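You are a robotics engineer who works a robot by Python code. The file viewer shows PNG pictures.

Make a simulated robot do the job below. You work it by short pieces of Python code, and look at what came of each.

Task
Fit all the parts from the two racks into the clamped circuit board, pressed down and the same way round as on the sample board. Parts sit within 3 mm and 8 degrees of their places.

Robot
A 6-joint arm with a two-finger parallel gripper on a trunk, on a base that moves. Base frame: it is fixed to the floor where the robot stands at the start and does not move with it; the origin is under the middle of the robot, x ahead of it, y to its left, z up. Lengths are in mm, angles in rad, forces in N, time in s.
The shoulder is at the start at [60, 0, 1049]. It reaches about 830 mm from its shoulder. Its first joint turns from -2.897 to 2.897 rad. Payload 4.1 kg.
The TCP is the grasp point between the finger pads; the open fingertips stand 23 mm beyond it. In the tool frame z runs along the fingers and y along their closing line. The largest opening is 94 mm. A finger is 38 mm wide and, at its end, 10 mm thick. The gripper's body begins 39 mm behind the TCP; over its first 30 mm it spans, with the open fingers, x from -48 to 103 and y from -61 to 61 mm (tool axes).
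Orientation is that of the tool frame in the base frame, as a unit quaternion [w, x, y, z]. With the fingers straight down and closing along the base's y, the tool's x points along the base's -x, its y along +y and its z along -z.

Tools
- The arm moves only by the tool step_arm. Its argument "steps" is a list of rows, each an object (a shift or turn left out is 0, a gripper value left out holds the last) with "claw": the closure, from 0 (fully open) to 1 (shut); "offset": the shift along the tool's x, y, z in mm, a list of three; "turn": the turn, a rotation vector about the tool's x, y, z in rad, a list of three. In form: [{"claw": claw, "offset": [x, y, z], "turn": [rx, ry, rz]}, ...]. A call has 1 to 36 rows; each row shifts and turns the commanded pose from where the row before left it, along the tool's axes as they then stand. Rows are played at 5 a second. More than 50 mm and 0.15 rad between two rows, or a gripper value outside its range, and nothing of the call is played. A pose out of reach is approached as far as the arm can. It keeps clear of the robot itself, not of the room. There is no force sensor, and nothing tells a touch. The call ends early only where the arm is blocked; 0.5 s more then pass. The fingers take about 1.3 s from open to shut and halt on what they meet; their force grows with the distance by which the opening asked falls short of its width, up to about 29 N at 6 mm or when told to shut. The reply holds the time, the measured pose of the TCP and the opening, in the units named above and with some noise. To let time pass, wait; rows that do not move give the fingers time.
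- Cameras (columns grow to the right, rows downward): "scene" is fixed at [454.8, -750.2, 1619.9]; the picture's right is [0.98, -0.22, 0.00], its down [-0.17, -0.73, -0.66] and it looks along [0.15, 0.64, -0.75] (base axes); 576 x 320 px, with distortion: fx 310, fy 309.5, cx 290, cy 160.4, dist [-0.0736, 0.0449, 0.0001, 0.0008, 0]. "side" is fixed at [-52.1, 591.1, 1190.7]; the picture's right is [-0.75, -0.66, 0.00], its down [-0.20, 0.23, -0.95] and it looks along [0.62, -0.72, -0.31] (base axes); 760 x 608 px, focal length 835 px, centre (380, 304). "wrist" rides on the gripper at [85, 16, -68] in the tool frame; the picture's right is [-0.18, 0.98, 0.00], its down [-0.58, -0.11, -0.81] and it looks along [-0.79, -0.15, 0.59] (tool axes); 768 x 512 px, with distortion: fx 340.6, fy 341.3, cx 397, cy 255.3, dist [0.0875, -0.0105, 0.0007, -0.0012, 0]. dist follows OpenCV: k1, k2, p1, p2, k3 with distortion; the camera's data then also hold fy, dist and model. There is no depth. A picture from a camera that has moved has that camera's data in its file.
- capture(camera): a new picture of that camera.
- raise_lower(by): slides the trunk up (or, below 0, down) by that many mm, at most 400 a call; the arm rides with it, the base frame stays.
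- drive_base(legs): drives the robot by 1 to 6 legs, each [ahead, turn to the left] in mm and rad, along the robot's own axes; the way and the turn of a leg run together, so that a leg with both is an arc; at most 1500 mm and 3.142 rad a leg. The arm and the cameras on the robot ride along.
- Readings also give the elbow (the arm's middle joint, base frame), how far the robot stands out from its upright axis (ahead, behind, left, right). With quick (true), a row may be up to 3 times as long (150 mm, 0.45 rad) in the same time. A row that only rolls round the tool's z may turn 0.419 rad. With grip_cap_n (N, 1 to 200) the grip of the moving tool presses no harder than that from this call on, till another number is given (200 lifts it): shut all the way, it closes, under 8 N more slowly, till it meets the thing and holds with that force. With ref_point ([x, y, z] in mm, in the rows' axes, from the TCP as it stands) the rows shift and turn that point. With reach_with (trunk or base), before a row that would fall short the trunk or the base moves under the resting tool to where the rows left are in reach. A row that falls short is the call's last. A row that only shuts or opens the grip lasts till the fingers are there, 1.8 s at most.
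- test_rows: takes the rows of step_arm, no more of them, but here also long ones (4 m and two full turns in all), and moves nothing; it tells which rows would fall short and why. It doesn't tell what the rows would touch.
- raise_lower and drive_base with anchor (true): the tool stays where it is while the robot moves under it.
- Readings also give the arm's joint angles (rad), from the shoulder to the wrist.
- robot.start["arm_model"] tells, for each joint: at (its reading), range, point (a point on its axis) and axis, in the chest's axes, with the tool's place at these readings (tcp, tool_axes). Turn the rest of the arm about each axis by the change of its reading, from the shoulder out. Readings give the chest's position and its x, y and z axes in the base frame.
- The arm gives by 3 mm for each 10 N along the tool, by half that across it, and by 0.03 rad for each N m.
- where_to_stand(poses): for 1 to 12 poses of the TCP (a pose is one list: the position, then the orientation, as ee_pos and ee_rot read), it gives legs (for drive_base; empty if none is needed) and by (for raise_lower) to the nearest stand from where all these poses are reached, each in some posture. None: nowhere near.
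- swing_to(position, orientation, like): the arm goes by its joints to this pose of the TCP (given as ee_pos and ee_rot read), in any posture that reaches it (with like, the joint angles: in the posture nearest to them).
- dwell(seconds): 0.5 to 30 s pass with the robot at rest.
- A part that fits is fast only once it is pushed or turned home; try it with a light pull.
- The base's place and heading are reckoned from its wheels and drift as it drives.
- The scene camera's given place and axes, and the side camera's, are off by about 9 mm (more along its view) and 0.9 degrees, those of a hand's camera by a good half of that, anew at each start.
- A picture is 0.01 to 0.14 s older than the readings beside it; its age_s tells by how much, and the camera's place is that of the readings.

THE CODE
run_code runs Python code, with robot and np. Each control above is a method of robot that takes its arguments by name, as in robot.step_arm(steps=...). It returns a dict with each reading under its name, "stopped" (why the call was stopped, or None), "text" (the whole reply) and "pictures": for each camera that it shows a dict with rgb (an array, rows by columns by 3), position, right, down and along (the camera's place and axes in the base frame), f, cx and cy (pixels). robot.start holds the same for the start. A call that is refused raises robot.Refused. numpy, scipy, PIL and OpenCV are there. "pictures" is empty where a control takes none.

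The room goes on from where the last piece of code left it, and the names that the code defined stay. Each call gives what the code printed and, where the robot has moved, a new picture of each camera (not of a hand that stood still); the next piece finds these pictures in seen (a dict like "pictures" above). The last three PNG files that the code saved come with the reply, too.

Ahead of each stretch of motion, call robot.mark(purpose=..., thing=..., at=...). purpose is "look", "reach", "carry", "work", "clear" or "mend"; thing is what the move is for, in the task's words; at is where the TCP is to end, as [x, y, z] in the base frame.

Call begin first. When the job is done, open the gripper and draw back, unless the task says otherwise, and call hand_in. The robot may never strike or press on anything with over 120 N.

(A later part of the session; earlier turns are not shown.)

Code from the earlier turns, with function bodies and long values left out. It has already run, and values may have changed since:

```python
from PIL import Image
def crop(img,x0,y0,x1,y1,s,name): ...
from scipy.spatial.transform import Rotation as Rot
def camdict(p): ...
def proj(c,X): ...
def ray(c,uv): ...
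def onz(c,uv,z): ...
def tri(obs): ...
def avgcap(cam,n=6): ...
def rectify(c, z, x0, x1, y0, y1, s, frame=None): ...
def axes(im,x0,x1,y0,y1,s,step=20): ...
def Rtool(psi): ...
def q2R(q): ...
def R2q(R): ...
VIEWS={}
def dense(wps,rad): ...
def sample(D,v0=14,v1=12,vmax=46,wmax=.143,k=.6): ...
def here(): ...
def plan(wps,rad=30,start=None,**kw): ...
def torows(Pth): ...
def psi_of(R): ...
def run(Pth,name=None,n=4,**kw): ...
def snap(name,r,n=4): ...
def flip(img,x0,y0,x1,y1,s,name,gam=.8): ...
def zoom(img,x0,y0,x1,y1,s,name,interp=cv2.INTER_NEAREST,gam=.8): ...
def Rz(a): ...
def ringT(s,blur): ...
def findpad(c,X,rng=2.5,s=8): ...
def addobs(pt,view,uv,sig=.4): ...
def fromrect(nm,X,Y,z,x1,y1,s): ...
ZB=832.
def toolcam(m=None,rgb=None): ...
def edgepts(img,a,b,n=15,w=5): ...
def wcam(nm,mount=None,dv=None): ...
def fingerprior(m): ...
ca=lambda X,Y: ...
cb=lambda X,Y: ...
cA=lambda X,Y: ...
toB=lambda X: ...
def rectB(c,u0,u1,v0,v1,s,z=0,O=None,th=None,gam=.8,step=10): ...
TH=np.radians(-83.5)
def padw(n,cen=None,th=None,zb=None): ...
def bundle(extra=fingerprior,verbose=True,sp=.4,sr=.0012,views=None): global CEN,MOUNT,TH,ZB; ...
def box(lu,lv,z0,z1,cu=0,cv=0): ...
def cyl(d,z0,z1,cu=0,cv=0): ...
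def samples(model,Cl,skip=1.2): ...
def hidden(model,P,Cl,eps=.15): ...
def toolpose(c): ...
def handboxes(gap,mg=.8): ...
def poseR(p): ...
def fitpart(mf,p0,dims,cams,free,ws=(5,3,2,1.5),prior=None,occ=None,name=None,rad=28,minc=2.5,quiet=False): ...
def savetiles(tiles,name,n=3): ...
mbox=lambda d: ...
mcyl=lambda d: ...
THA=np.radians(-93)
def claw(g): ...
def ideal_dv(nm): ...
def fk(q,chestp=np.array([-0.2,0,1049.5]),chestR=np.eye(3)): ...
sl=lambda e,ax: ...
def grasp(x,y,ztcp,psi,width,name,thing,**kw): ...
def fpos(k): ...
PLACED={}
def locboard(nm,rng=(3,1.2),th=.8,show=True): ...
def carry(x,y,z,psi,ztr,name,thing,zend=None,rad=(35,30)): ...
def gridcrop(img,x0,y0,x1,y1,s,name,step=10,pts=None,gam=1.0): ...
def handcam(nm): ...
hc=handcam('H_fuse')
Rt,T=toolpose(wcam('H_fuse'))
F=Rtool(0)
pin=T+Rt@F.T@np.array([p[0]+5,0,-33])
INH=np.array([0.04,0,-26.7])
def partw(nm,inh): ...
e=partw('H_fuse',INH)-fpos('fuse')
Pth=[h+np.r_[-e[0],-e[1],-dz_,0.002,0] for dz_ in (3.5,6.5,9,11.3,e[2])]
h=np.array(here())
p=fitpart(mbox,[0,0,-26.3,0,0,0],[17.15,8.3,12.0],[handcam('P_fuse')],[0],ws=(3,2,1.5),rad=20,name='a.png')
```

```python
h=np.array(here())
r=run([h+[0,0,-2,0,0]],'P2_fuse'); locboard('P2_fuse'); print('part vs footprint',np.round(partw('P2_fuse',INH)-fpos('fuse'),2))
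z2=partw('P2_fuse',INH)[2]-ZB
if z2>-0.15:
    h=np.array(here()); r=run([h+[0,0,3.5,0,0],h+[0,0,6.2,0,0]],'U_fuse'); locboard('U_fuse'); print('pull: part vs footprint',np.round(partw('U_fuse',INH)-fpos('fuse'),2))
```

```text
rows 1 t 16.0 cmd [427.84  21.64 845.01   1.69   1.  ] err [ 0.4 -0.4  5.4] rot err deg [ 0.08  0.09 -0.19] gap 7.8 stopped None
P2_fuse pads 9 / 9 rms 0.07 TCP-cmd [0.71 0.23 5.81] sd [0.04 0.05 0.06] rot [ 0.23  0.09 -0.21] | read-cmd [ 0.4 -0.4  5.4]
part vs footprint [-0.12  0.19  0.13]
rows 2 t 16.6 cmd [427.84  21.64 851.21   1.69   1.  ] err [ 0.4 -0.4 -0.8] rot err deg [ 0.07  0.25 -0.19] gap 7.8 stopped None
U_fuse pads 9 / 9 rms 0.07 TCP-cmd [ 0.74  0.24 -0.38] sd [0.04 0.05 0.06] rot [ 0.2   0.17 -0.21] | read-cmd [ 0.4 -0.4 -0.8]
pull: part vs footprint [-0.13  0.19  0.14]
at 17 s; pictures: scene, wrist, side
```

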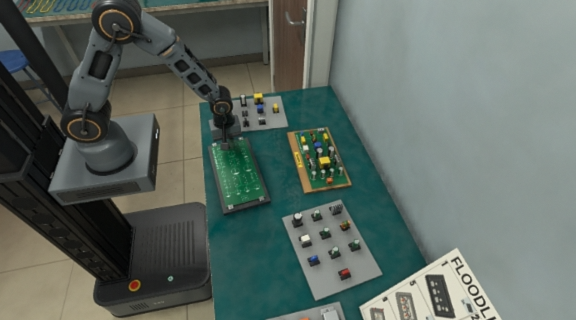

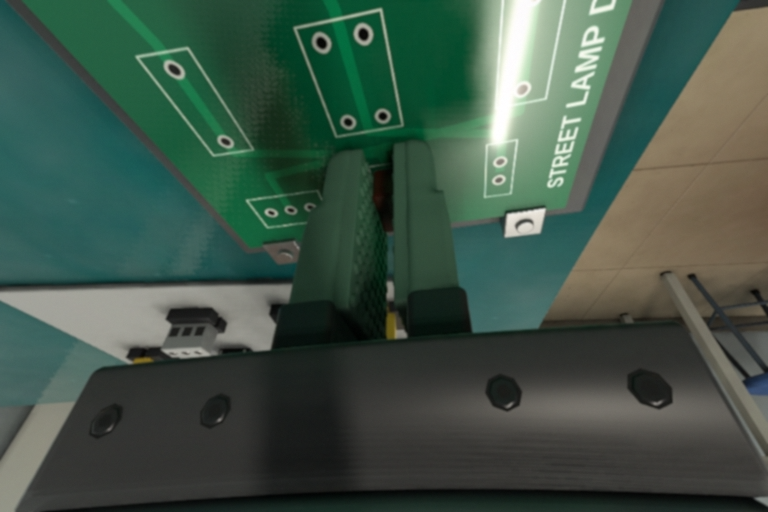

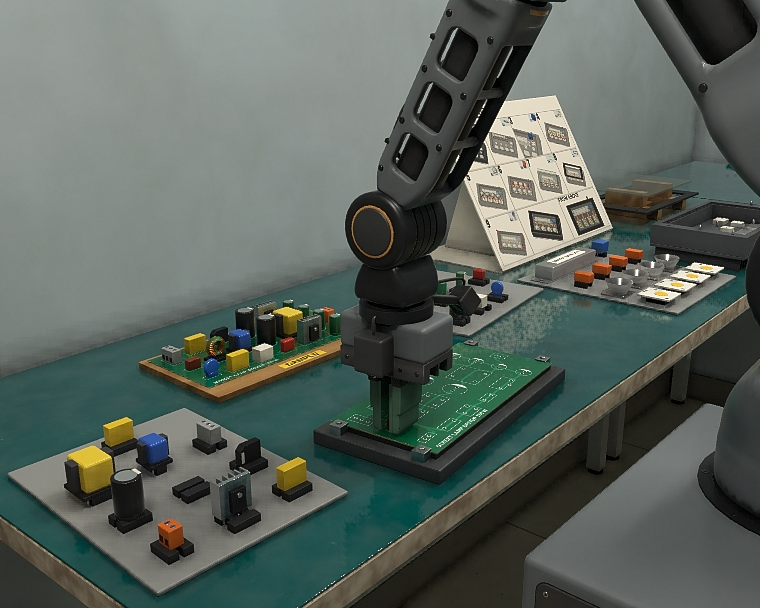

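```python
RACK={}
def S(nm=None): 
    c=wcam('S'); return c if nm is None else dict(c,rgb=VIEWS[nm]['side'])
p=fitpart(mbox,[563.8,144.3,813.7,THA,0,0],[13,24,16],[S(),wcam('U_fuse'),wcam('H_fuse'),wcam('L1')],[0,1,2,3,6,7,8],name='a.png'); RACK['grey']=p
def leave(open_gap,x,y,z,psi,gap,ztr,name,thing_done,thing,zg,zclear=None,rad=(30,30)):
    h=np.array(here()); robot.mark(purpose='clear',thing=thing_done,at=[float(h[0]),float(h[1]),float(ztr)])
    o=h.copy(); o[4]=claw(open_gap); run([o]); h=here()
    robot.mark(purpose='reach',thing=thing,at=[float(x),float(y),float(zg)])
    Pth=plan([[h[0],h[1],ztr,h[3],h[4]],[x,y,ztr,psi,claw(gap)],[x,y,z,psi,claw(gap)]],rad=rad,v0=12,v1=10,k=.7)
    t=robot.test_rows(steps=torows(Pth[:36]))['text']; assert t.startswith('every row'),t
    return run(Pth,name)
PLACED['fuse']=1
r=leave(15,p[0],p[1],878,np.radians(87),36,895,'A_grey','brown fuse','grey terminal block',841)
p=fitpart(mbox,p[:6],p[6:],[wcam('A_grey')],[0,1,3],name='b.png')
gridcrop(VIEWS['A_grey']['side'],330,380,470,470,8,'c.png',gam=.7)
```

```text
fit pos [565.42 143.41 813.51] yaw -90.58 tilt [0. 0.] dims [12.47 22.47 15.82] n [80, 70, 75, 68] med res 0.21
rows 1 t 17.4 cmd [427.84  21.64 851.21   1.69   0.84] err [ 0.1 -0.6 -0.3] rot err deg [-0.01  0.16 -0.19] gap 14.5 stopped None
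rows 7 t 19.7 cmd [565.42 143.41 878.     1.52   0.62] err [ 1.9  0.2 -0.4] rot err deg [ 0.17  0.16 -0.16] gap 38.9 stopped None
fit pos [563.69 143.71 813.51] yaw -92.82 tilt [0. 0.] dims [12.47 22.47 15.82] n [64] med res 0.27
at 20 s; pictures: scene, wrist, side, a.png, b.png, c.png
```

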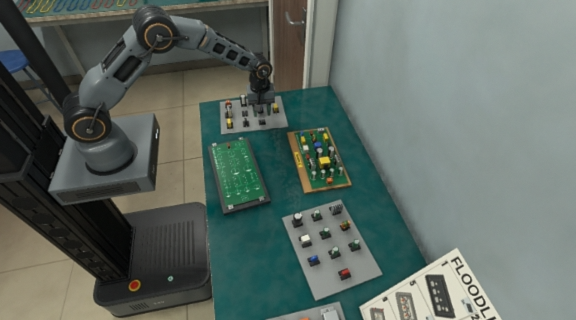

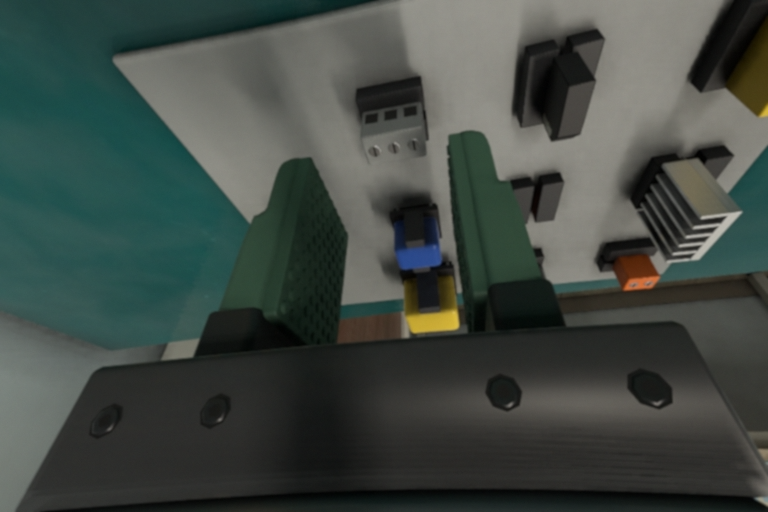

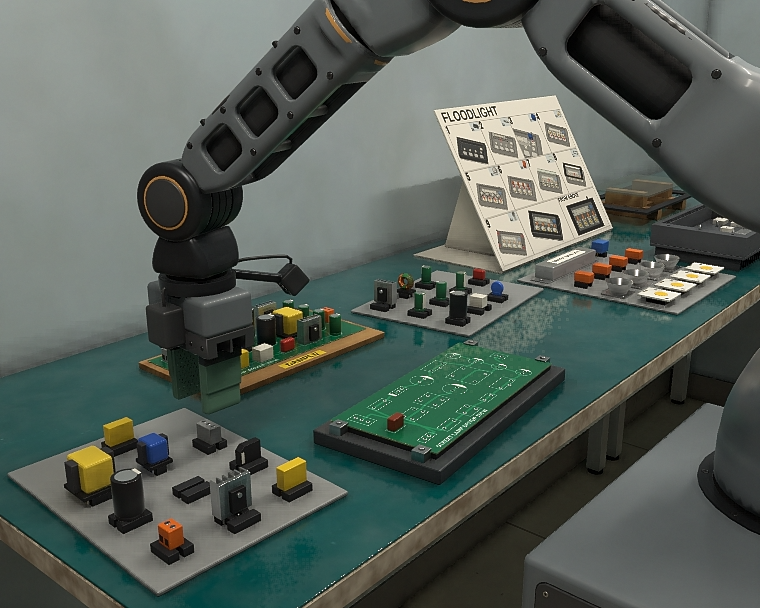

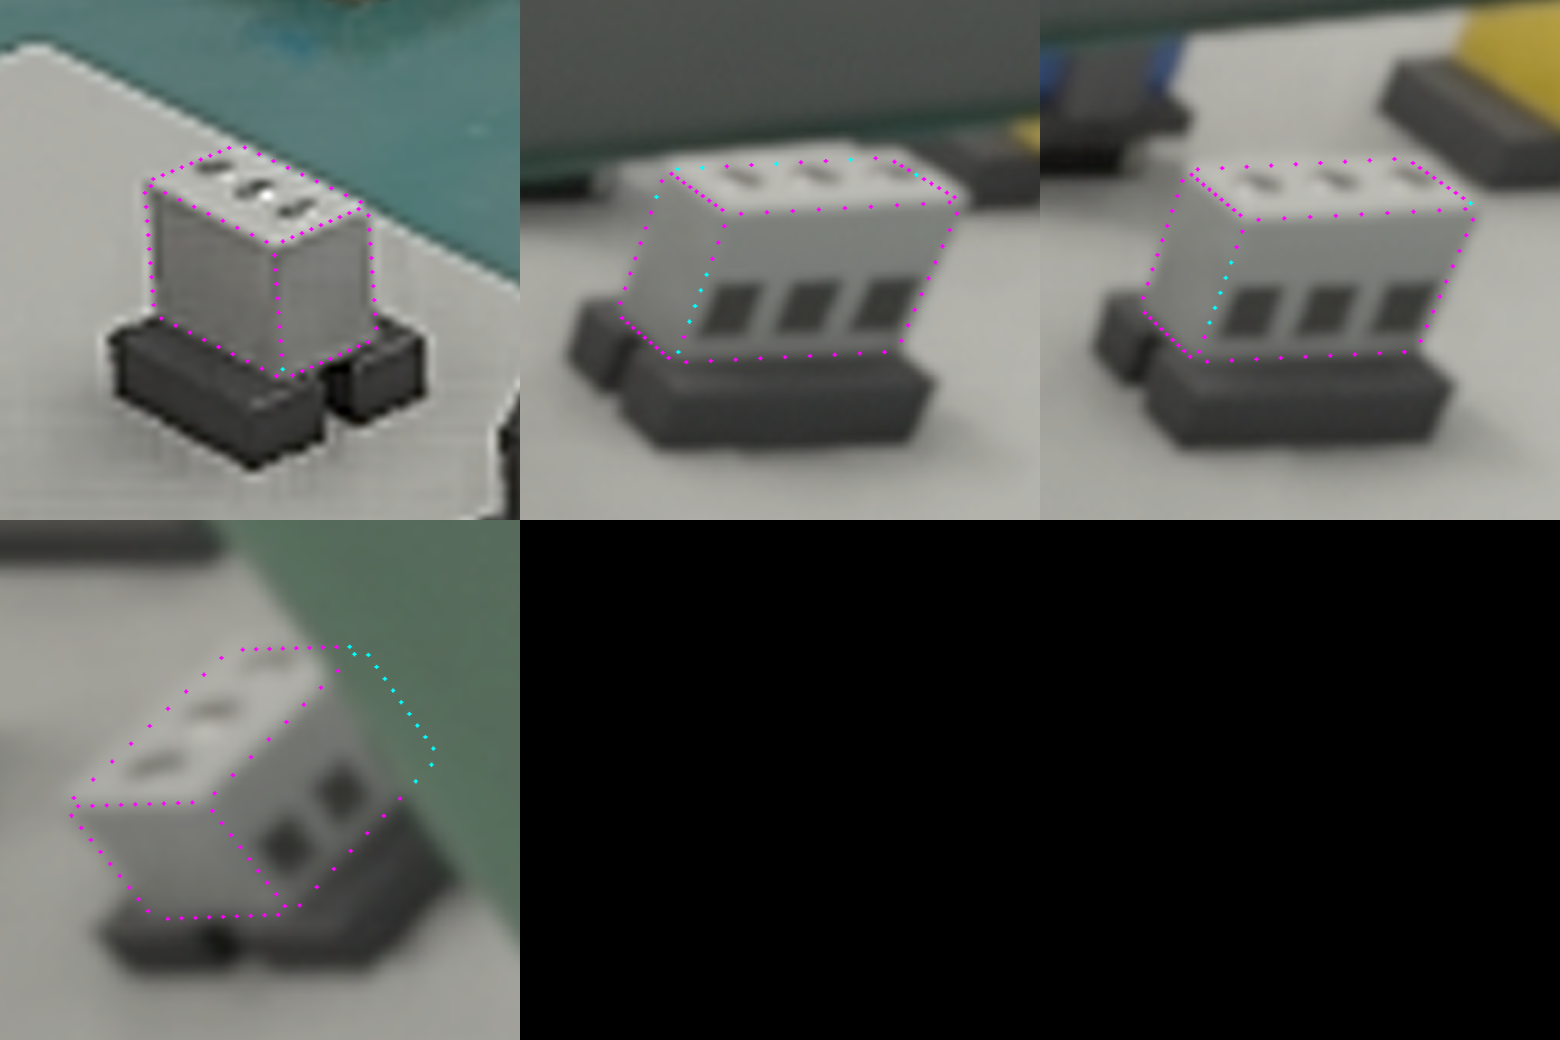

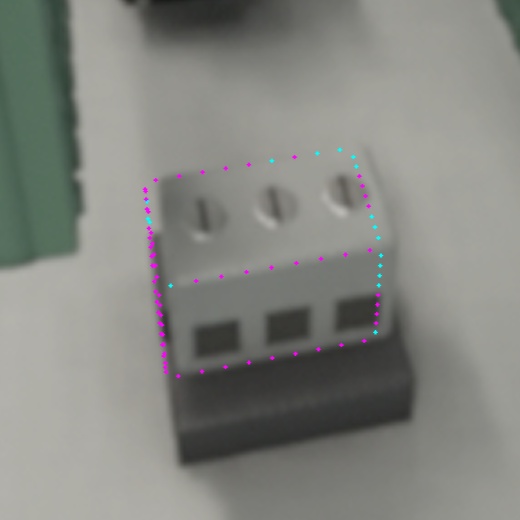

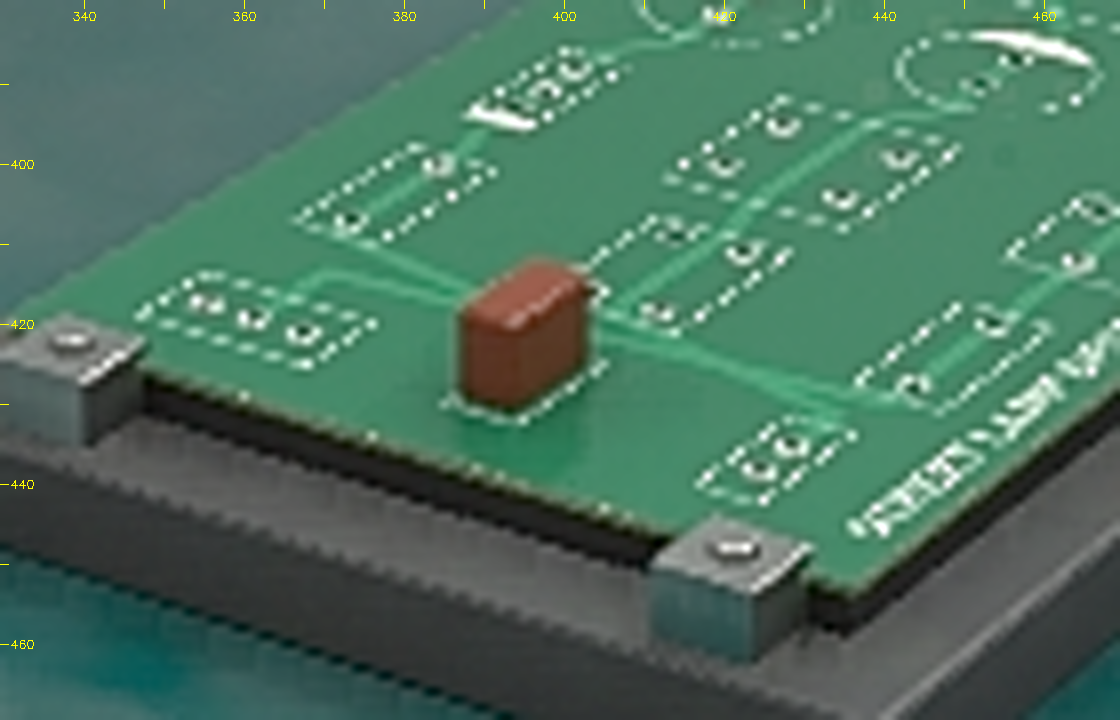

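```python
_hid=hidden
def hidden(model,P,Cl,eps=.15):
    d=Cl-P; h=np.zeros(len(P),bool); d=np.where(abs(d)<1e-9,1e-9,d)
    for m in model:
        if m[0] in('b','o'):
            t1=(m[1]+eps-P)/d; t2=(m[2]-eps-P)/d; tn=np.minimum(t1,t2).max(1); tf=np.maximum(t1,t2).min(1)
            h|=(tf>np.maximum(tn,1e-4))&(tn<1)&((m[2]-m[1]).min()>2*eps)
    cy=[m for m in model if m[0]=='c']
    return h|_hid(cy,P,Cl,eps) if cy else h
p=fitpart(mbox,[564.4,143.7,813.5,THA,0,0],[12.6,23.8,15.8],[wcam('A_grey')],[0,1,3],ws=(2,1.5),name='b.png')
r=grasp(p[0]-.9,p[1],843,np.radians(87),24,'G_grey','grey terminal block')
def inhand(nm,mf,dims,z,x0=0,free=(0,),yaw=0,y0=0,name='a.png',ws=(3,2,1.5),rad=28,prior=None):
    return fitpart(mf,[x0,y0,z,yaw,0,0],dims,[handcam(nm)],free,ws=ws,rad=rad,name=name,prior=prior)
def zin(nm,zb=813.3):
    c=VIEWS[nm]; zs=[c['T'][2],toolpose(wcam(nm))[1][2],fk(c['q'],CH[0],CH[1])[0][2]+.3,c['cmd'][2]]; print('TCP z est',np.round(zs,1)); return zb-np.mean(zs)
CH=[np.array([-0.2,0,1049.5]),np.eye(3)]
z=zin('G_grey'); print(z)
p=inhand('G_grey',mbox,[12.6,23.8,15.7],z+.2)
```

```text
fit pos [564.37 143.74 813.5 ] yaw -92.68 tilt [0. 0.] dims [12.6 23.8 15.8] n [73] med res 0.24
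rows 5 t 21.6 cmd [563.47 143.74 843.     1.52   0.84] err [ 0.2 -0.2 -0.4] rot err deg [ 0.    0.16 -0.16] gap 22.7 stopped None
TCP z est [842.6 841.8 842.3 843. ]
-29.12693648264724
fit pos [ -0.9    0.   -28.93] yaw 0.00 tilt [0. 0.] dims [12.6 23.8 15.7] n [23] med res 0.23
at 22 s; pictures: scene, wrist, side, b.png, a.png
```

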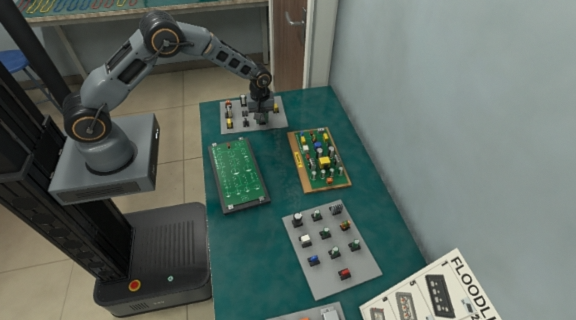

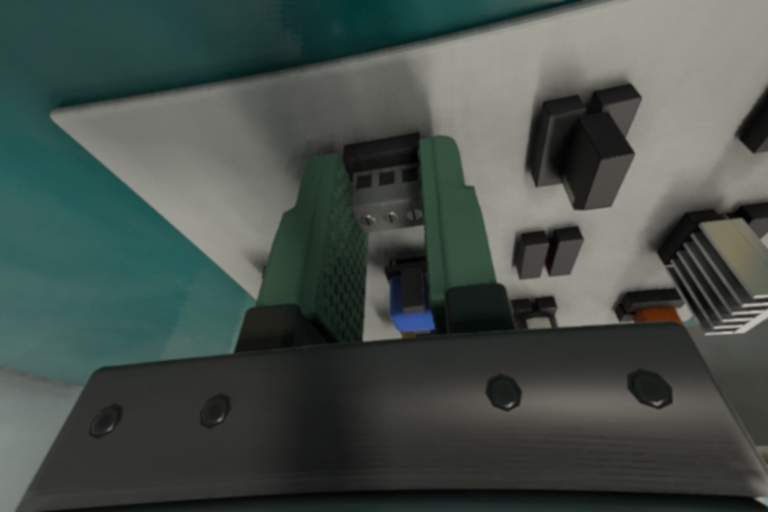

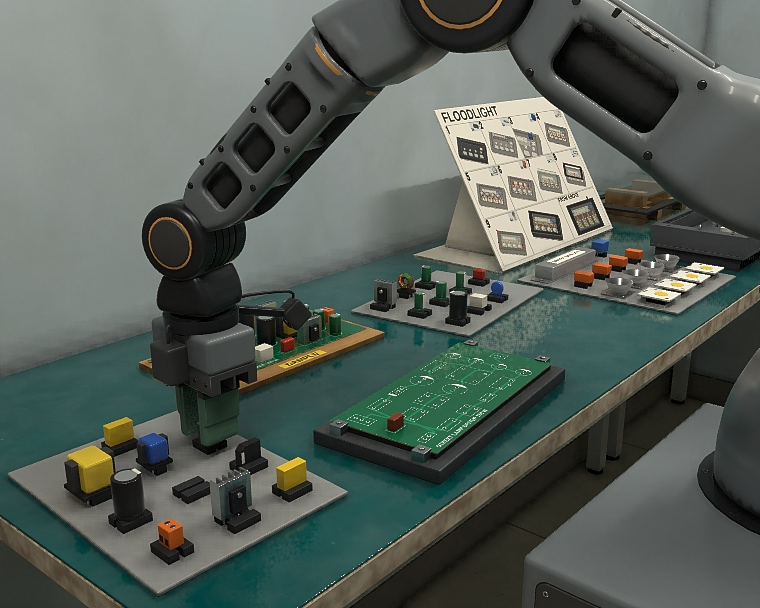

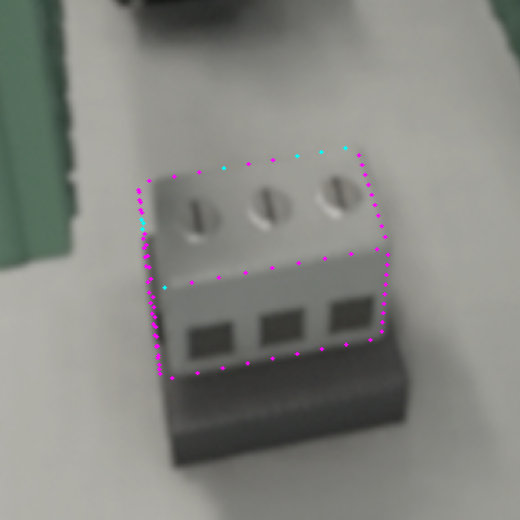

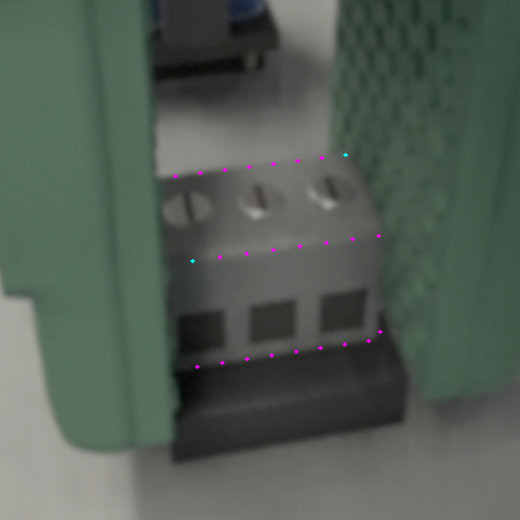

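```python
def hover(k,inh,psi,hb,ztr,thing,bias=(0,0)):
    f=fpos(k); T=f-Rz(psi)@inh
    r=carry(T[0]-bias[0],T[1]-bias[1],T[2]+hb,psi,ztr,'H_'+k,thing,T[2])
    locboard('H_'+k); print('part vs footprint',np.round(partw('H_'+k,inh)-f,2)); return r
INH=np.array([-.9,0,-29.1])
r=hover('grey',INH,TH,13,900,'grey terminal block')
p=inhand('H_grey',mbox,[12.6,23.8,15.7],INH[2]+.2,INH[0])
```

```text
rows 24 t 26.9 cmd [466.08  29.24 866.09  -1.46   0.84] err [ 0.3 -0.  -1.5] rot err deg [-0.07 -0.25  0.08] gap 22.6 stopped None
H_grey pads 7 / 7 rms 0.06 TCP-cmd [ 0.91 -1.72 -0.8 ] sd [0.07 0.1  0.15] rot [-0.   -0.17  0.08] | read-cmd [ 0.3 -0.  -1.5]
part vs footprint [ 1.   -1.72 12.2 ]
fit pos [ -0.78   0.   -28.9 ] yaw 0.00 tilt [0. 0.] dims [12.6 23.8 15.7] n [24] med res 0.25
at 27 s; pictures: scene, wrist, side, a.png
```

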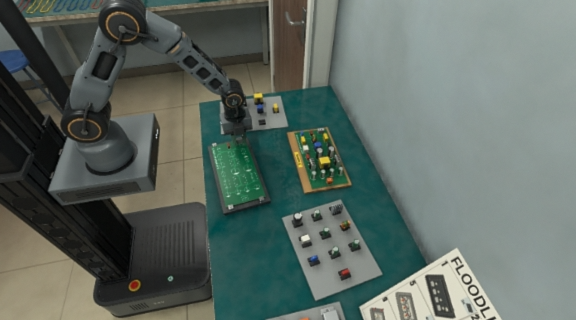

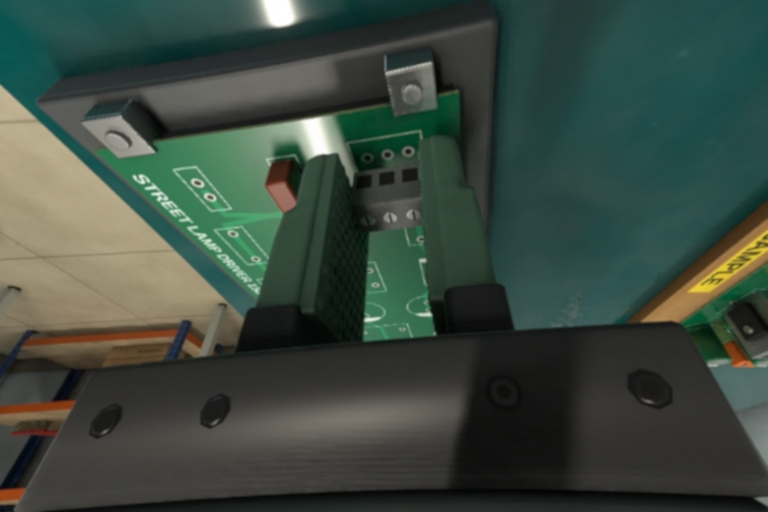

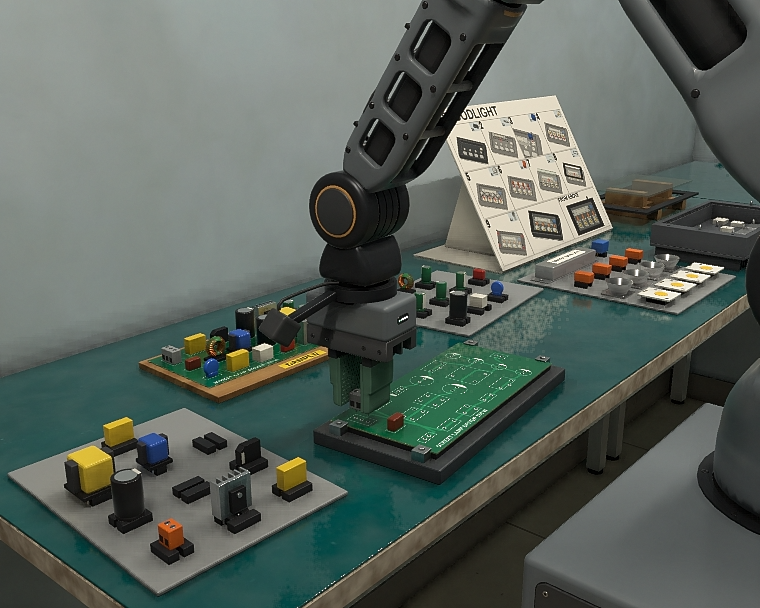

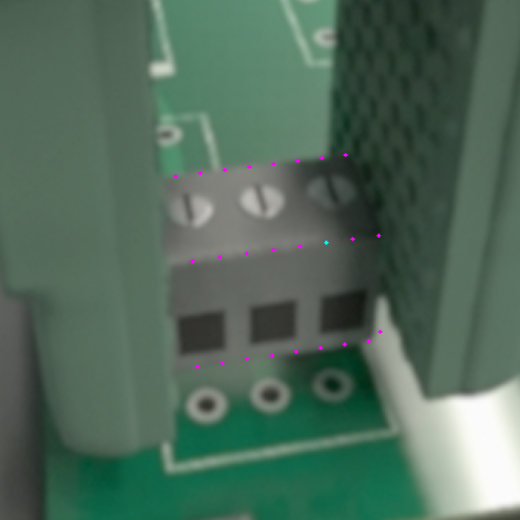

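```python
bundle(views=['W0','L1','L2','L3','A0','S','H_fuse','D_fuse','H_grey'],sp=.6,sr=.002)
def align(k,nm,mf,dims,inh,dzvis=.2,free=(0,),yaw=0):
    locboard(nm); p=inhand(nm,mf,dims,inh[2]+dzvis,inh[0],y0=inh[1],free=free,yaw=yaw); inh=np.array([p[0],p[1],inh[2]])
    print('part vs footprint',np.round(partw(nm,inh)-fpos(k),2)); return inh
INH=align('grey','H_grey',mbox,[12.6,23.8,15.7],INH,free=(0,1))
# screws as a check of the sideways place
hc=handcam('H_grey')
gridcrop(hc['rgb'],340,130,440,240,10,'b.png',gam=.6,pts=proj(hc,np.array([[INH[0],y,INH[2]+16.3] for y in(-7.5,0,7.5)])))
```

```text
W0 33 rms px 0.14 d [-0.06 -0.03 -0.05] [-0.   -0.   -0.09]
L1 38 rms px 0.07 d [-0.17  0.49 -0.99] [-0.06  0.07  0.02]
L2 14 rms px 0.09 d [-0.1   0.27 -0.04] [0.01 0.01 0.02]
L3 26 rms px 0.09 d [0.29 0.39 0.02] [ 0.04 -0.01 -0.19]
A0 16 rms px 0.12 d [-0.09 -0.07 -0.07] [-0.05 -0.01  0.09]
S 45 rms px 0.21 d [ 0.08 -0.01  0.11] [ 0.03 -0.    0.01]
H_fuse 8 rms px 0.07 d [ 0.24 -0.47  0.93] [ 0.05 -0.02 -0.01]
D_fuse 9 rms px 0.04 d [-0.59 -0.23 -0.14] [-0.02  0.04  0.08]
H_grey 7 rms px 0.05 d [ 0.46 -0.35  0.31] [-0.04  0.01 -0.01]
cam in tool [ 79.01  16.17 -61.3 ] rot [-0.16 -0.45 -0.12] sd [0.2  0.23 0.31] [0.09 0.09 0.09] ZB 822.86 +- 0.39 TH -83.33
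H_grey pads 7 / 7 rms 0.05 TCP-cmd [-0.07 -0.85 -1.83] sd [0.07 0.09 0.14] rot [-0.05 -0.21  0.03] | read-cmd [ 0.3 -0.  -1.5]
fit pos [ -0.8    0.89 -28.9 ] yaw 0.00 tilt [0. 0.] dims [12.6 23.8 15.7] n [41] med res 0.17
part vs footprint [ 1.63 -1.67 12.3 ]
at 27 s; pictures: a.png, b.png
```

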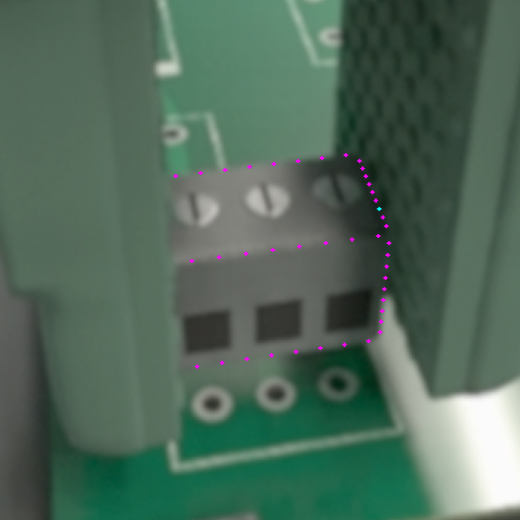

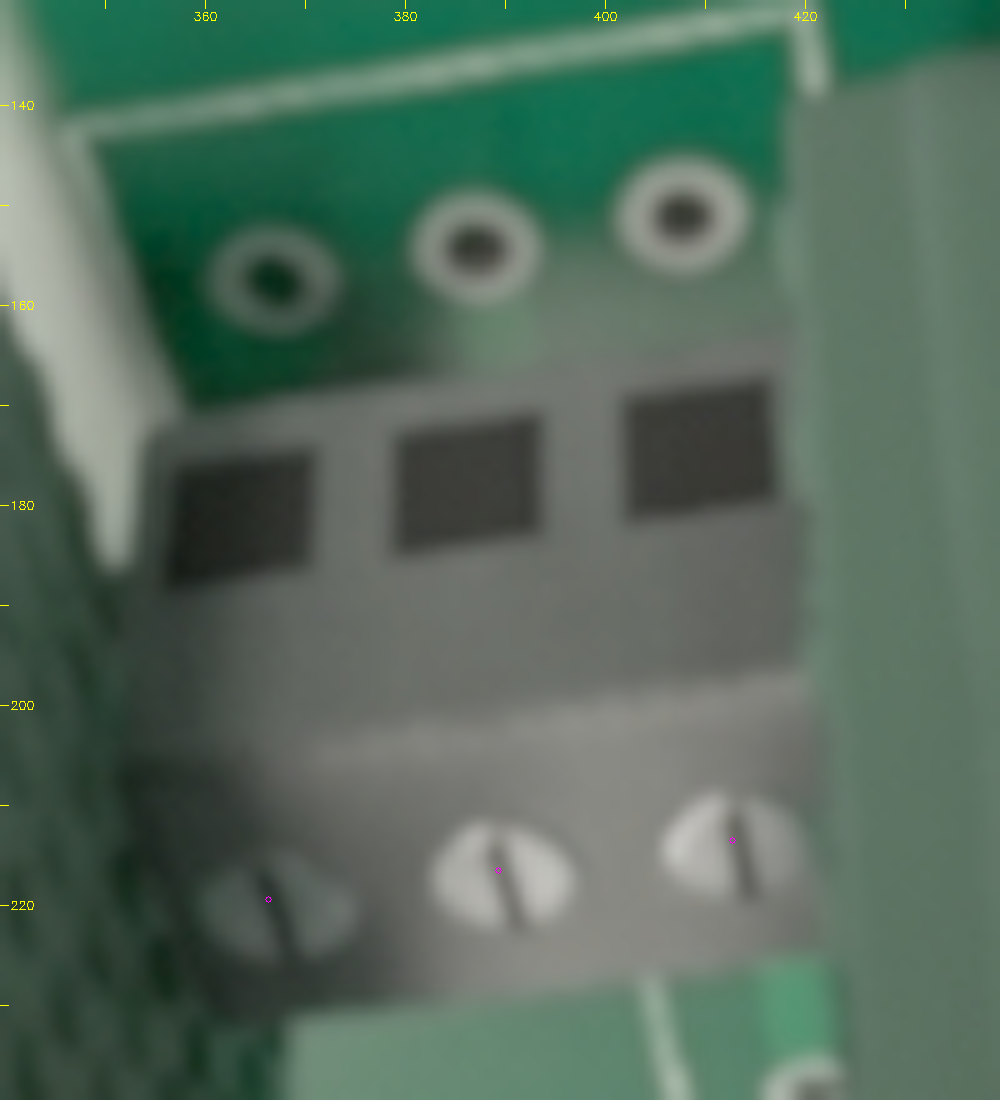

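```python
def insert(k,inh,thing,nm=None,over=5.,dpsi=None,show=True):
    nm=nm or 'H_'+k; e=partw(nm,inh)-fpos(k); h=np.array(here()); Rt,T=toolpose(wcam(nm))
    if dpsi is None: dpsi=-Rot.from_matrix(Rt@Rtool(TH+np.pi*np.round((h[3]-TH)/np.pi)).T).as_rotvec()[2]
    seat=h+np.r_[-e,dpsi,0]; robot.mark(purpose='carry',thing=thing,at=[float(x) for x in seat[:3]])
    hs=[]; z=e[2]
    while z>13.5: z=max(9.,z-min(14,max(6,(z-9)*.6))) if z-9>6 else 9.; hs.append(z)
    if not hs or hs[-1]>9.1: hs.append(min(9.,e[2]-1))
    hs+=[6.5,4.3,2.3]
    r=run([seat+[0,0,z,0,0] for z in hs],'D_'+k,n=2); locboard('D_'+k); e2=partw('D_'+k,inh)-fpos(k); print(' pins in?',np.round(e2,2))
    if e2[2]>4.4: print('NOT IN'); return None
    robot.mark(purpose='work',thing=thing,at=[float(x) for x in seat[:3]])
    r=run([seat+[0,0,z,0,0] for z in(-.5,-3,-over,-over,-1,1.)],'U_'+k); locboard('U_'+k); e3=partw('U_'+k,inh)-fpos(k); print(' after press, under light pull',np.round(e3,2))
    return e3
INH[1]=.25
e=insert('grey',INH,'grey terminal block')
p=inhand('U_grey' if e is not None else 'D_grey',mbox,[12.6,23.8,15.7],INH[2]+.2,INH[0],y0=.25)
```

```text
rows 4 t 27.9 cmd [465.09  30.99 856.09  -1.45   0.84] err [ 0.3 -0.2 -1.5] rot err deg [ 0.09 -0.08  0.01] gap 22.6 stopped None
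D_grey pads 4 / 4 rms 0.03 TCP-cmd [ 0.29 -0.54 -0.61] sd [0.24 0.17 0.26] rot [ 0.04 -0.19  0.08] | read-cmd [ 0.3 -0.2 -1.5]
 pins in? [0.35 0.35 3.52]
rows 6 t 29.3 cmd [465.09  30.99 854.79  -1.45   0.84] err [ 0.7  1.9 -0.5] rot err deg [-0.08 -0.09  0.01] gap 22.6 stopped None
U_grey pads 4 / 4 rms 0.06 TCP-cmd [ 0.01 -0.35 -1.82] sd [0.25 0.17 0.26] rot [-0.02 -0.19  0.04] | read-cmd [ 0.7  1.9 -0.5]
 after press, under light pull [0.07 0.51 1.01]
fit pos [ -0.77   0.25 -28.9 ] yaw 0.00 tilt [0. 0.] dims [12.6 23.8 15.7] n [26] med res 0.14
at 29 s; pictures: scene, wrist, side, a.png
```

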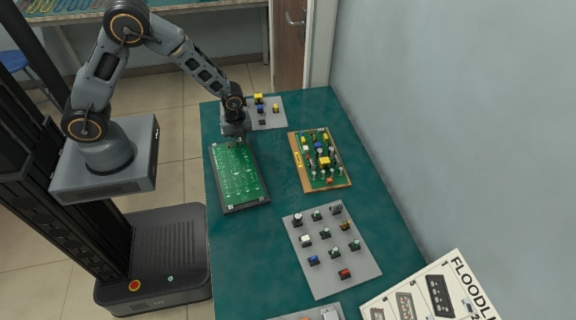

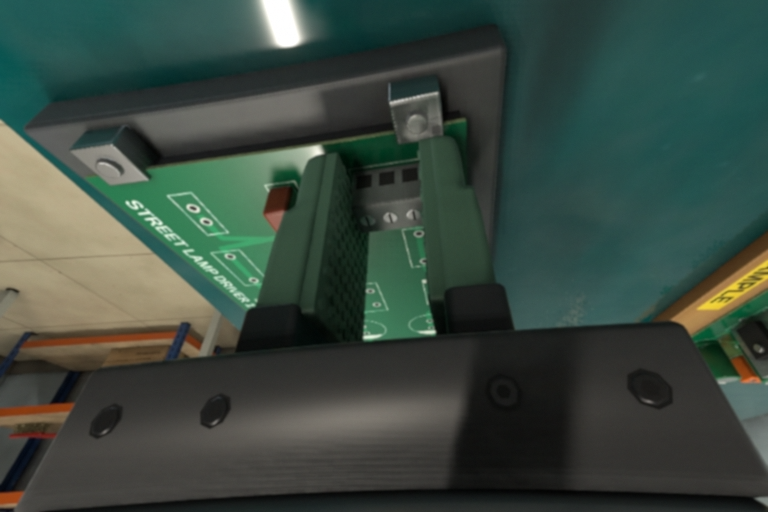

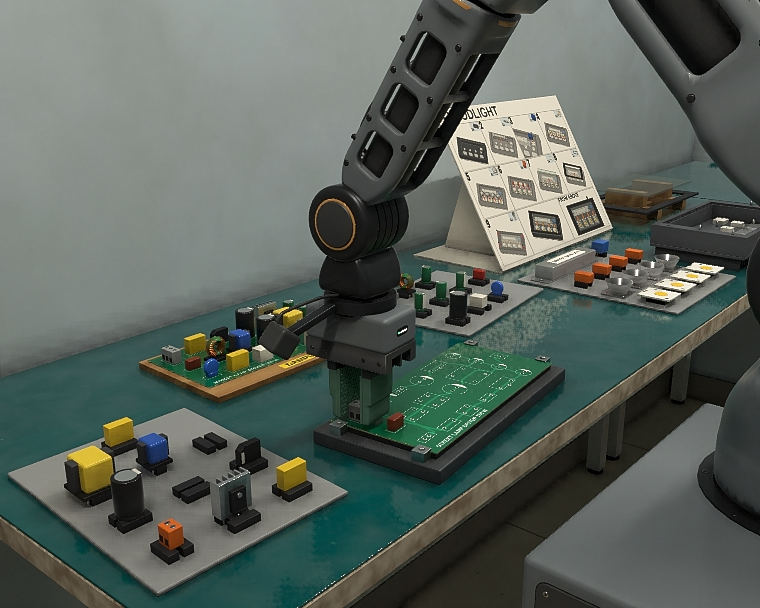

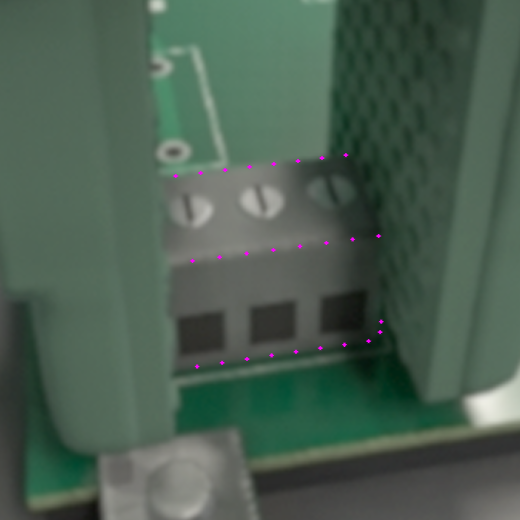

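```python
for k in['G_fuse','H_fuse','D_fuse','P_fuse','P2_fuse','U_fuse','G_grey','H_grey','D_grey','U_grey']:
    c=VIEWS[k]
    if k[0]!='G': locboard(k,show=False)
    print(k,'cmd z %.1f'%c['cmd'][2],'read',np.round(c['T']-c['cmd'][:3],1),'fk',np.round(fk(c['q'])[0]-c['cmd'][:3],1),'cam',np.round(toolpose(wcam(k,dv=np.zeros(6)))[1]-c['cmd'][:3],1),'img',np.round(toolpose(wcam(k))[1]-c['cmd'][:3],2))
def mterm(d,n=3,sgn=-1):
    m=[box(d[0],d[1],0,d[2])]
    for j in range(n):
        v=(j-(n-1)/2)*7.5; u=sgn*(d[0]/2+.2); z0,z1=d[3],d[4]
        m+=[('l',(u,v-2.3,z0),(u,v+2.3,z0)),('l',(u,v-2.3,z1),(u,v+2.3,z1)),('l',(u,v-2.3,z0),(u,v-2.3,z1)),('l',(u,v+2.3,z0),(u,v+2.3,z1))]
    return m
Sa=dict(wcam('S'),rgb=avgcap('side',8)[0]['rgb'])
f=fpos('grey'); T_=[]
Rt,T=toolpose(wcam('U_grey')); occ=[box(40,12,6,60,cv=-17.6),box(40,12,6,60,cv=17.6)]
p=fitpart(mterm,[f[0],f[1],f[2]+.3,TH,0,0],[12.6,23.8,15.7,1.5,7.5],[wcam('U_grey'),Sa],[0,1,2,9,10],ws=(2,1.5,1.5),occ=occ); print(p[:3]-f); T_+=fitpart.tiles
f=fpos('fuse'); p=fitpart(mbox,[f[0],f[1],f[2]+.3,TH,0,0],[17.15,8.3,12],[wcam('H_grey'),Sa],[0,1,2],ws=(2,1.5,1.5)); print(p[:3]-f); T_+=fitpart.tiles
savetiles(T_,'a.png',2)
Image.fromarray(np.hstack([rectB(wcam(k),-20,20,-20,20,14,O=fpos('grey'),step=5) for k in('H_grey','D_grey','U_grey')])).save('b.png')
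```

```text
G_fuse cmd z 840.2 read [ 1.1 -1.1 -0.6] fk [ 1.1 -0.9 -0.7] cam [ 0.1  0.4 -0.2] img [ 0.09  0.39 -0.22]
H_fuse cmd z 863.5 read [ 0.6 -0.2  0.3] fk [ 0.9 -0.5  0. ] cam [ 0.2  1.4 -1.3] img [ 0.42  0.94 -0.35]
D_fuse cmd z 850.0 read [ 0.2 -0.   1.3] fk [ 0.5 -0.1  1.3] cam [0.9 1.3 1.1] img [0.28 1.04 0.98]
P_fuse cmd z 847.0 read [ 0.4 -0.4  3.4] fk [1.7 0.1 3.2] cam [-0.1  0.3  3.7] img [0.27 1.04 2.8 ]
P2_fuse cmd z 845.0 read [ 0.4 -0.4  5.4] fk [1.3 0.  4.8] cam [-0.2  0.3  5.8] img [0.26 1.03 4.77]
U_fuse cmd z 851.2 read [ 0.4 -0.4 -0.8] fk [ 0.6 -0.1 -0.3] cam [-0.1  0.3 -0.4] img [ 0.29  1.04 -1.42]
G_grey cmd z 843.0 read [ 0.2 -0.2 -0.4] fk [ 0.3  0.3 -1. ] cam [ 0.5  0.4 -1.2] img [ 0.54  0.44 -1.2 ]
H_grey cmd z 866.1 read [ 0.3 -0.  -1.5] fk [ 0.6 -0.1 -0.5] cam [-0.5 -0.5 -2.1] img [-0.07 -0.85 -1.83]
D_grey cmd z 856.1 read [ 0.3 -0.2 -1.5] fk [1.2 0.2 0.2] cam [-0.4 -1.6  0.2] img [ 0.29 -0.54 -0.61]
U_grey cmd z 854.8 read [ 0.7  1.9 -0.5] fk [ 0.2  0.9 -1. ] cam [-0.5 -1.1 -2.7] img [ 0.01 -0.35 -1.82]
fit pos [465.21  31.24 823.89] yaw -83.33 tilt [0. 0.] dims [12.6  23.8  15.7   0.22  8.22] n [116, 71] med res 0.17
[-0.06656326  0.29208987  1.02922413]
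fit pos [428.03  22.31 823.02] yaw -83.33 tilt [0. 0.] dims [17.15  8.3  12.  ] n [42, 81] med res 0.30
[ 0.12216089 -0.32873561  0.16425602]
at 29 s; pictures: a.png, b.png
```

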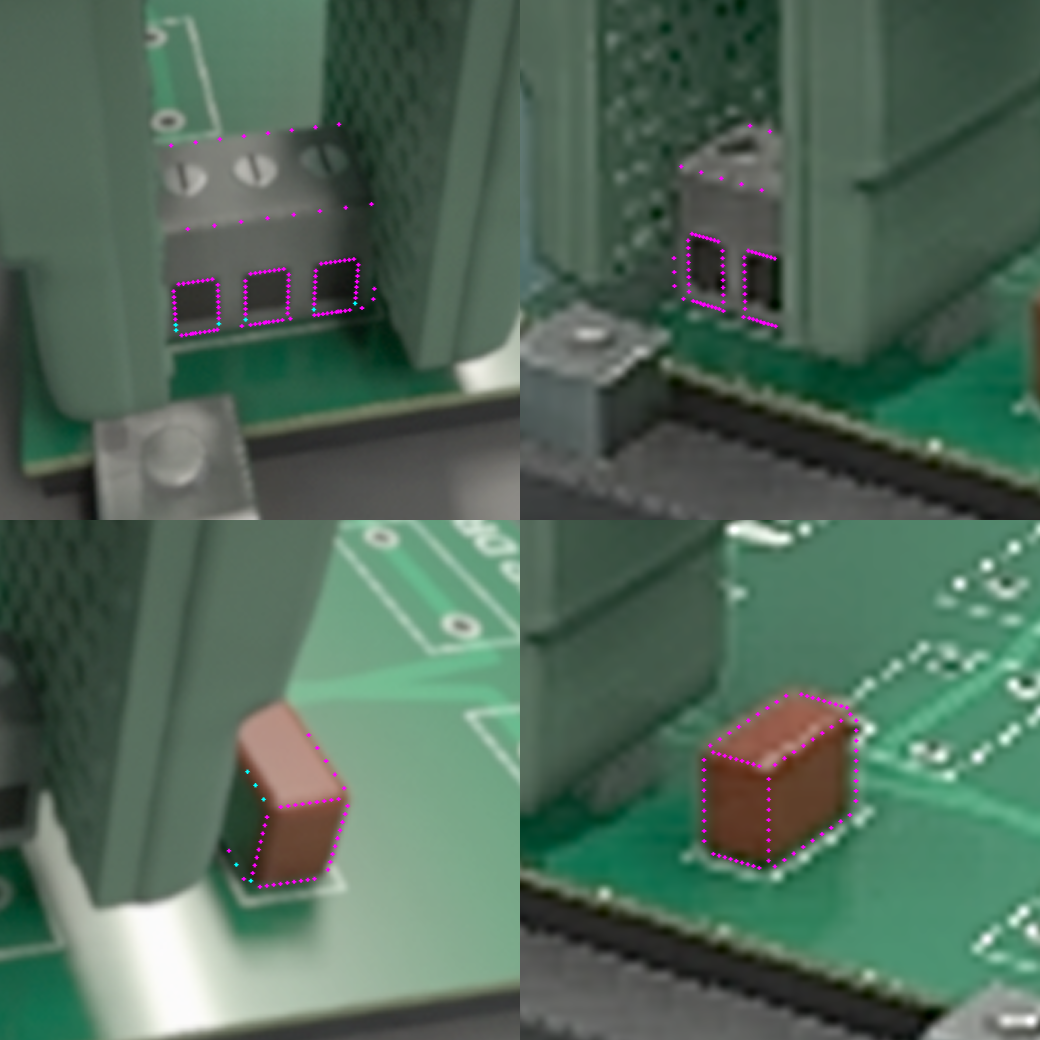

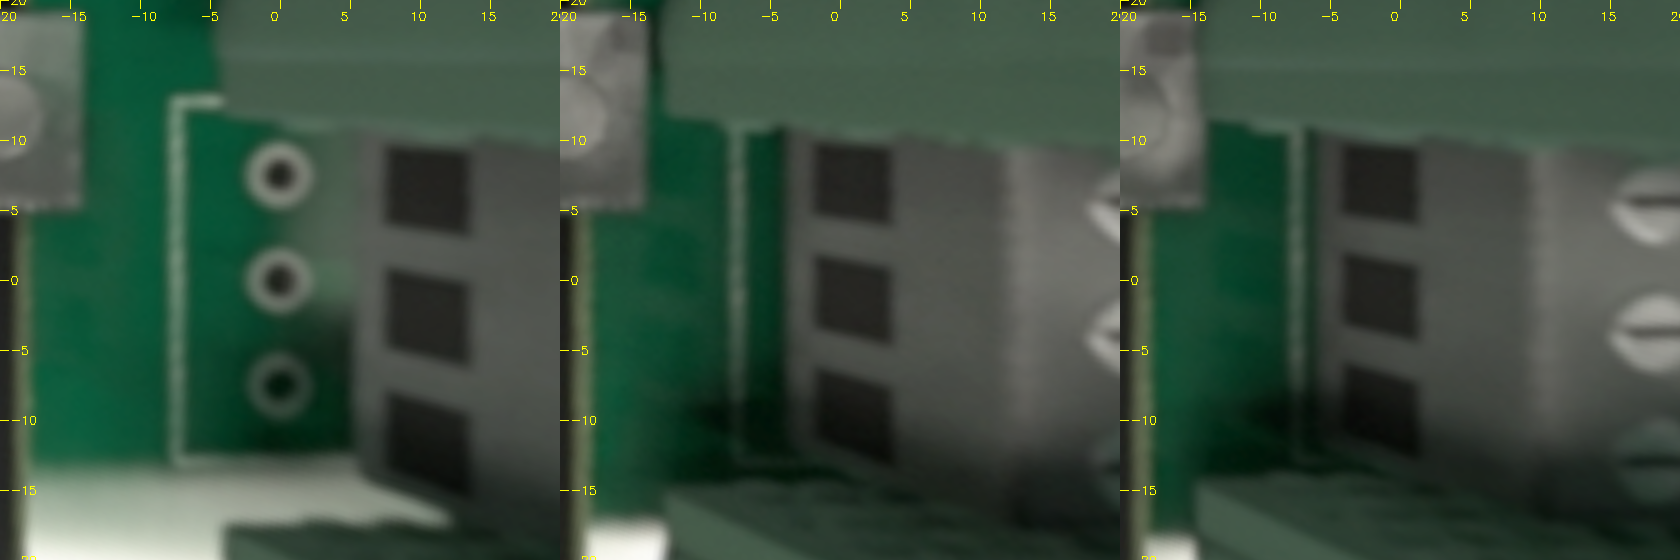

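```python
h=np.array(here()); robot.mark(purpose='work',thing='grey terminal block',at=[float(h[0]),float(h[1]),float(h[2]-1)])
r=run([h+[0,0,-4,0,0],h+[0,0,-7.5,0,0]],'P_grey'); locboard('P_grey'); print(np.round(partw('P_grey',INH)-fpos('grey'),2),'before',np.round(partw('U_grey',INH)-fpos('grey'),2))
p=inhand('P_grey',mbox,[12.6,23.8,15.7],INH[2]+.2,INH[0],y0=.25)
Image.fromarray(np.hstack([rectB(wcam(k),-20,20,-20,20,14,O=fpos('grey'),step=5) for k in('U_grey','P_grey')])).save('b.png')
```

```text
rows 2 t 29.9 cmd [465.09  30.99 847.29  -1.45   0.84] err [0.6 1.9 7. ] rot err deg [-0.07 -0.25  0.01] gap 22.6 stopped None
P_grey pads 4 / 4 rms 0.06 TCP-cmd [-0.02 -0.35  5.7 ] sd [0.25 0.17 0.26] rot [-0.02 -0.25  0.04] | read-cmd [0.6 1.9 7. ]
[0.08 0.51 1.04] before [0.07 0.51 1.02]
fit pos [ -0.75   0.25 -28.9 ] yaw 0.00 tilt [0. 0.] dims [12.6 23.8 15.7] n [26] med res 0.24
at 30 s; pictures: scene, wrist, side, a.png, b.png
```

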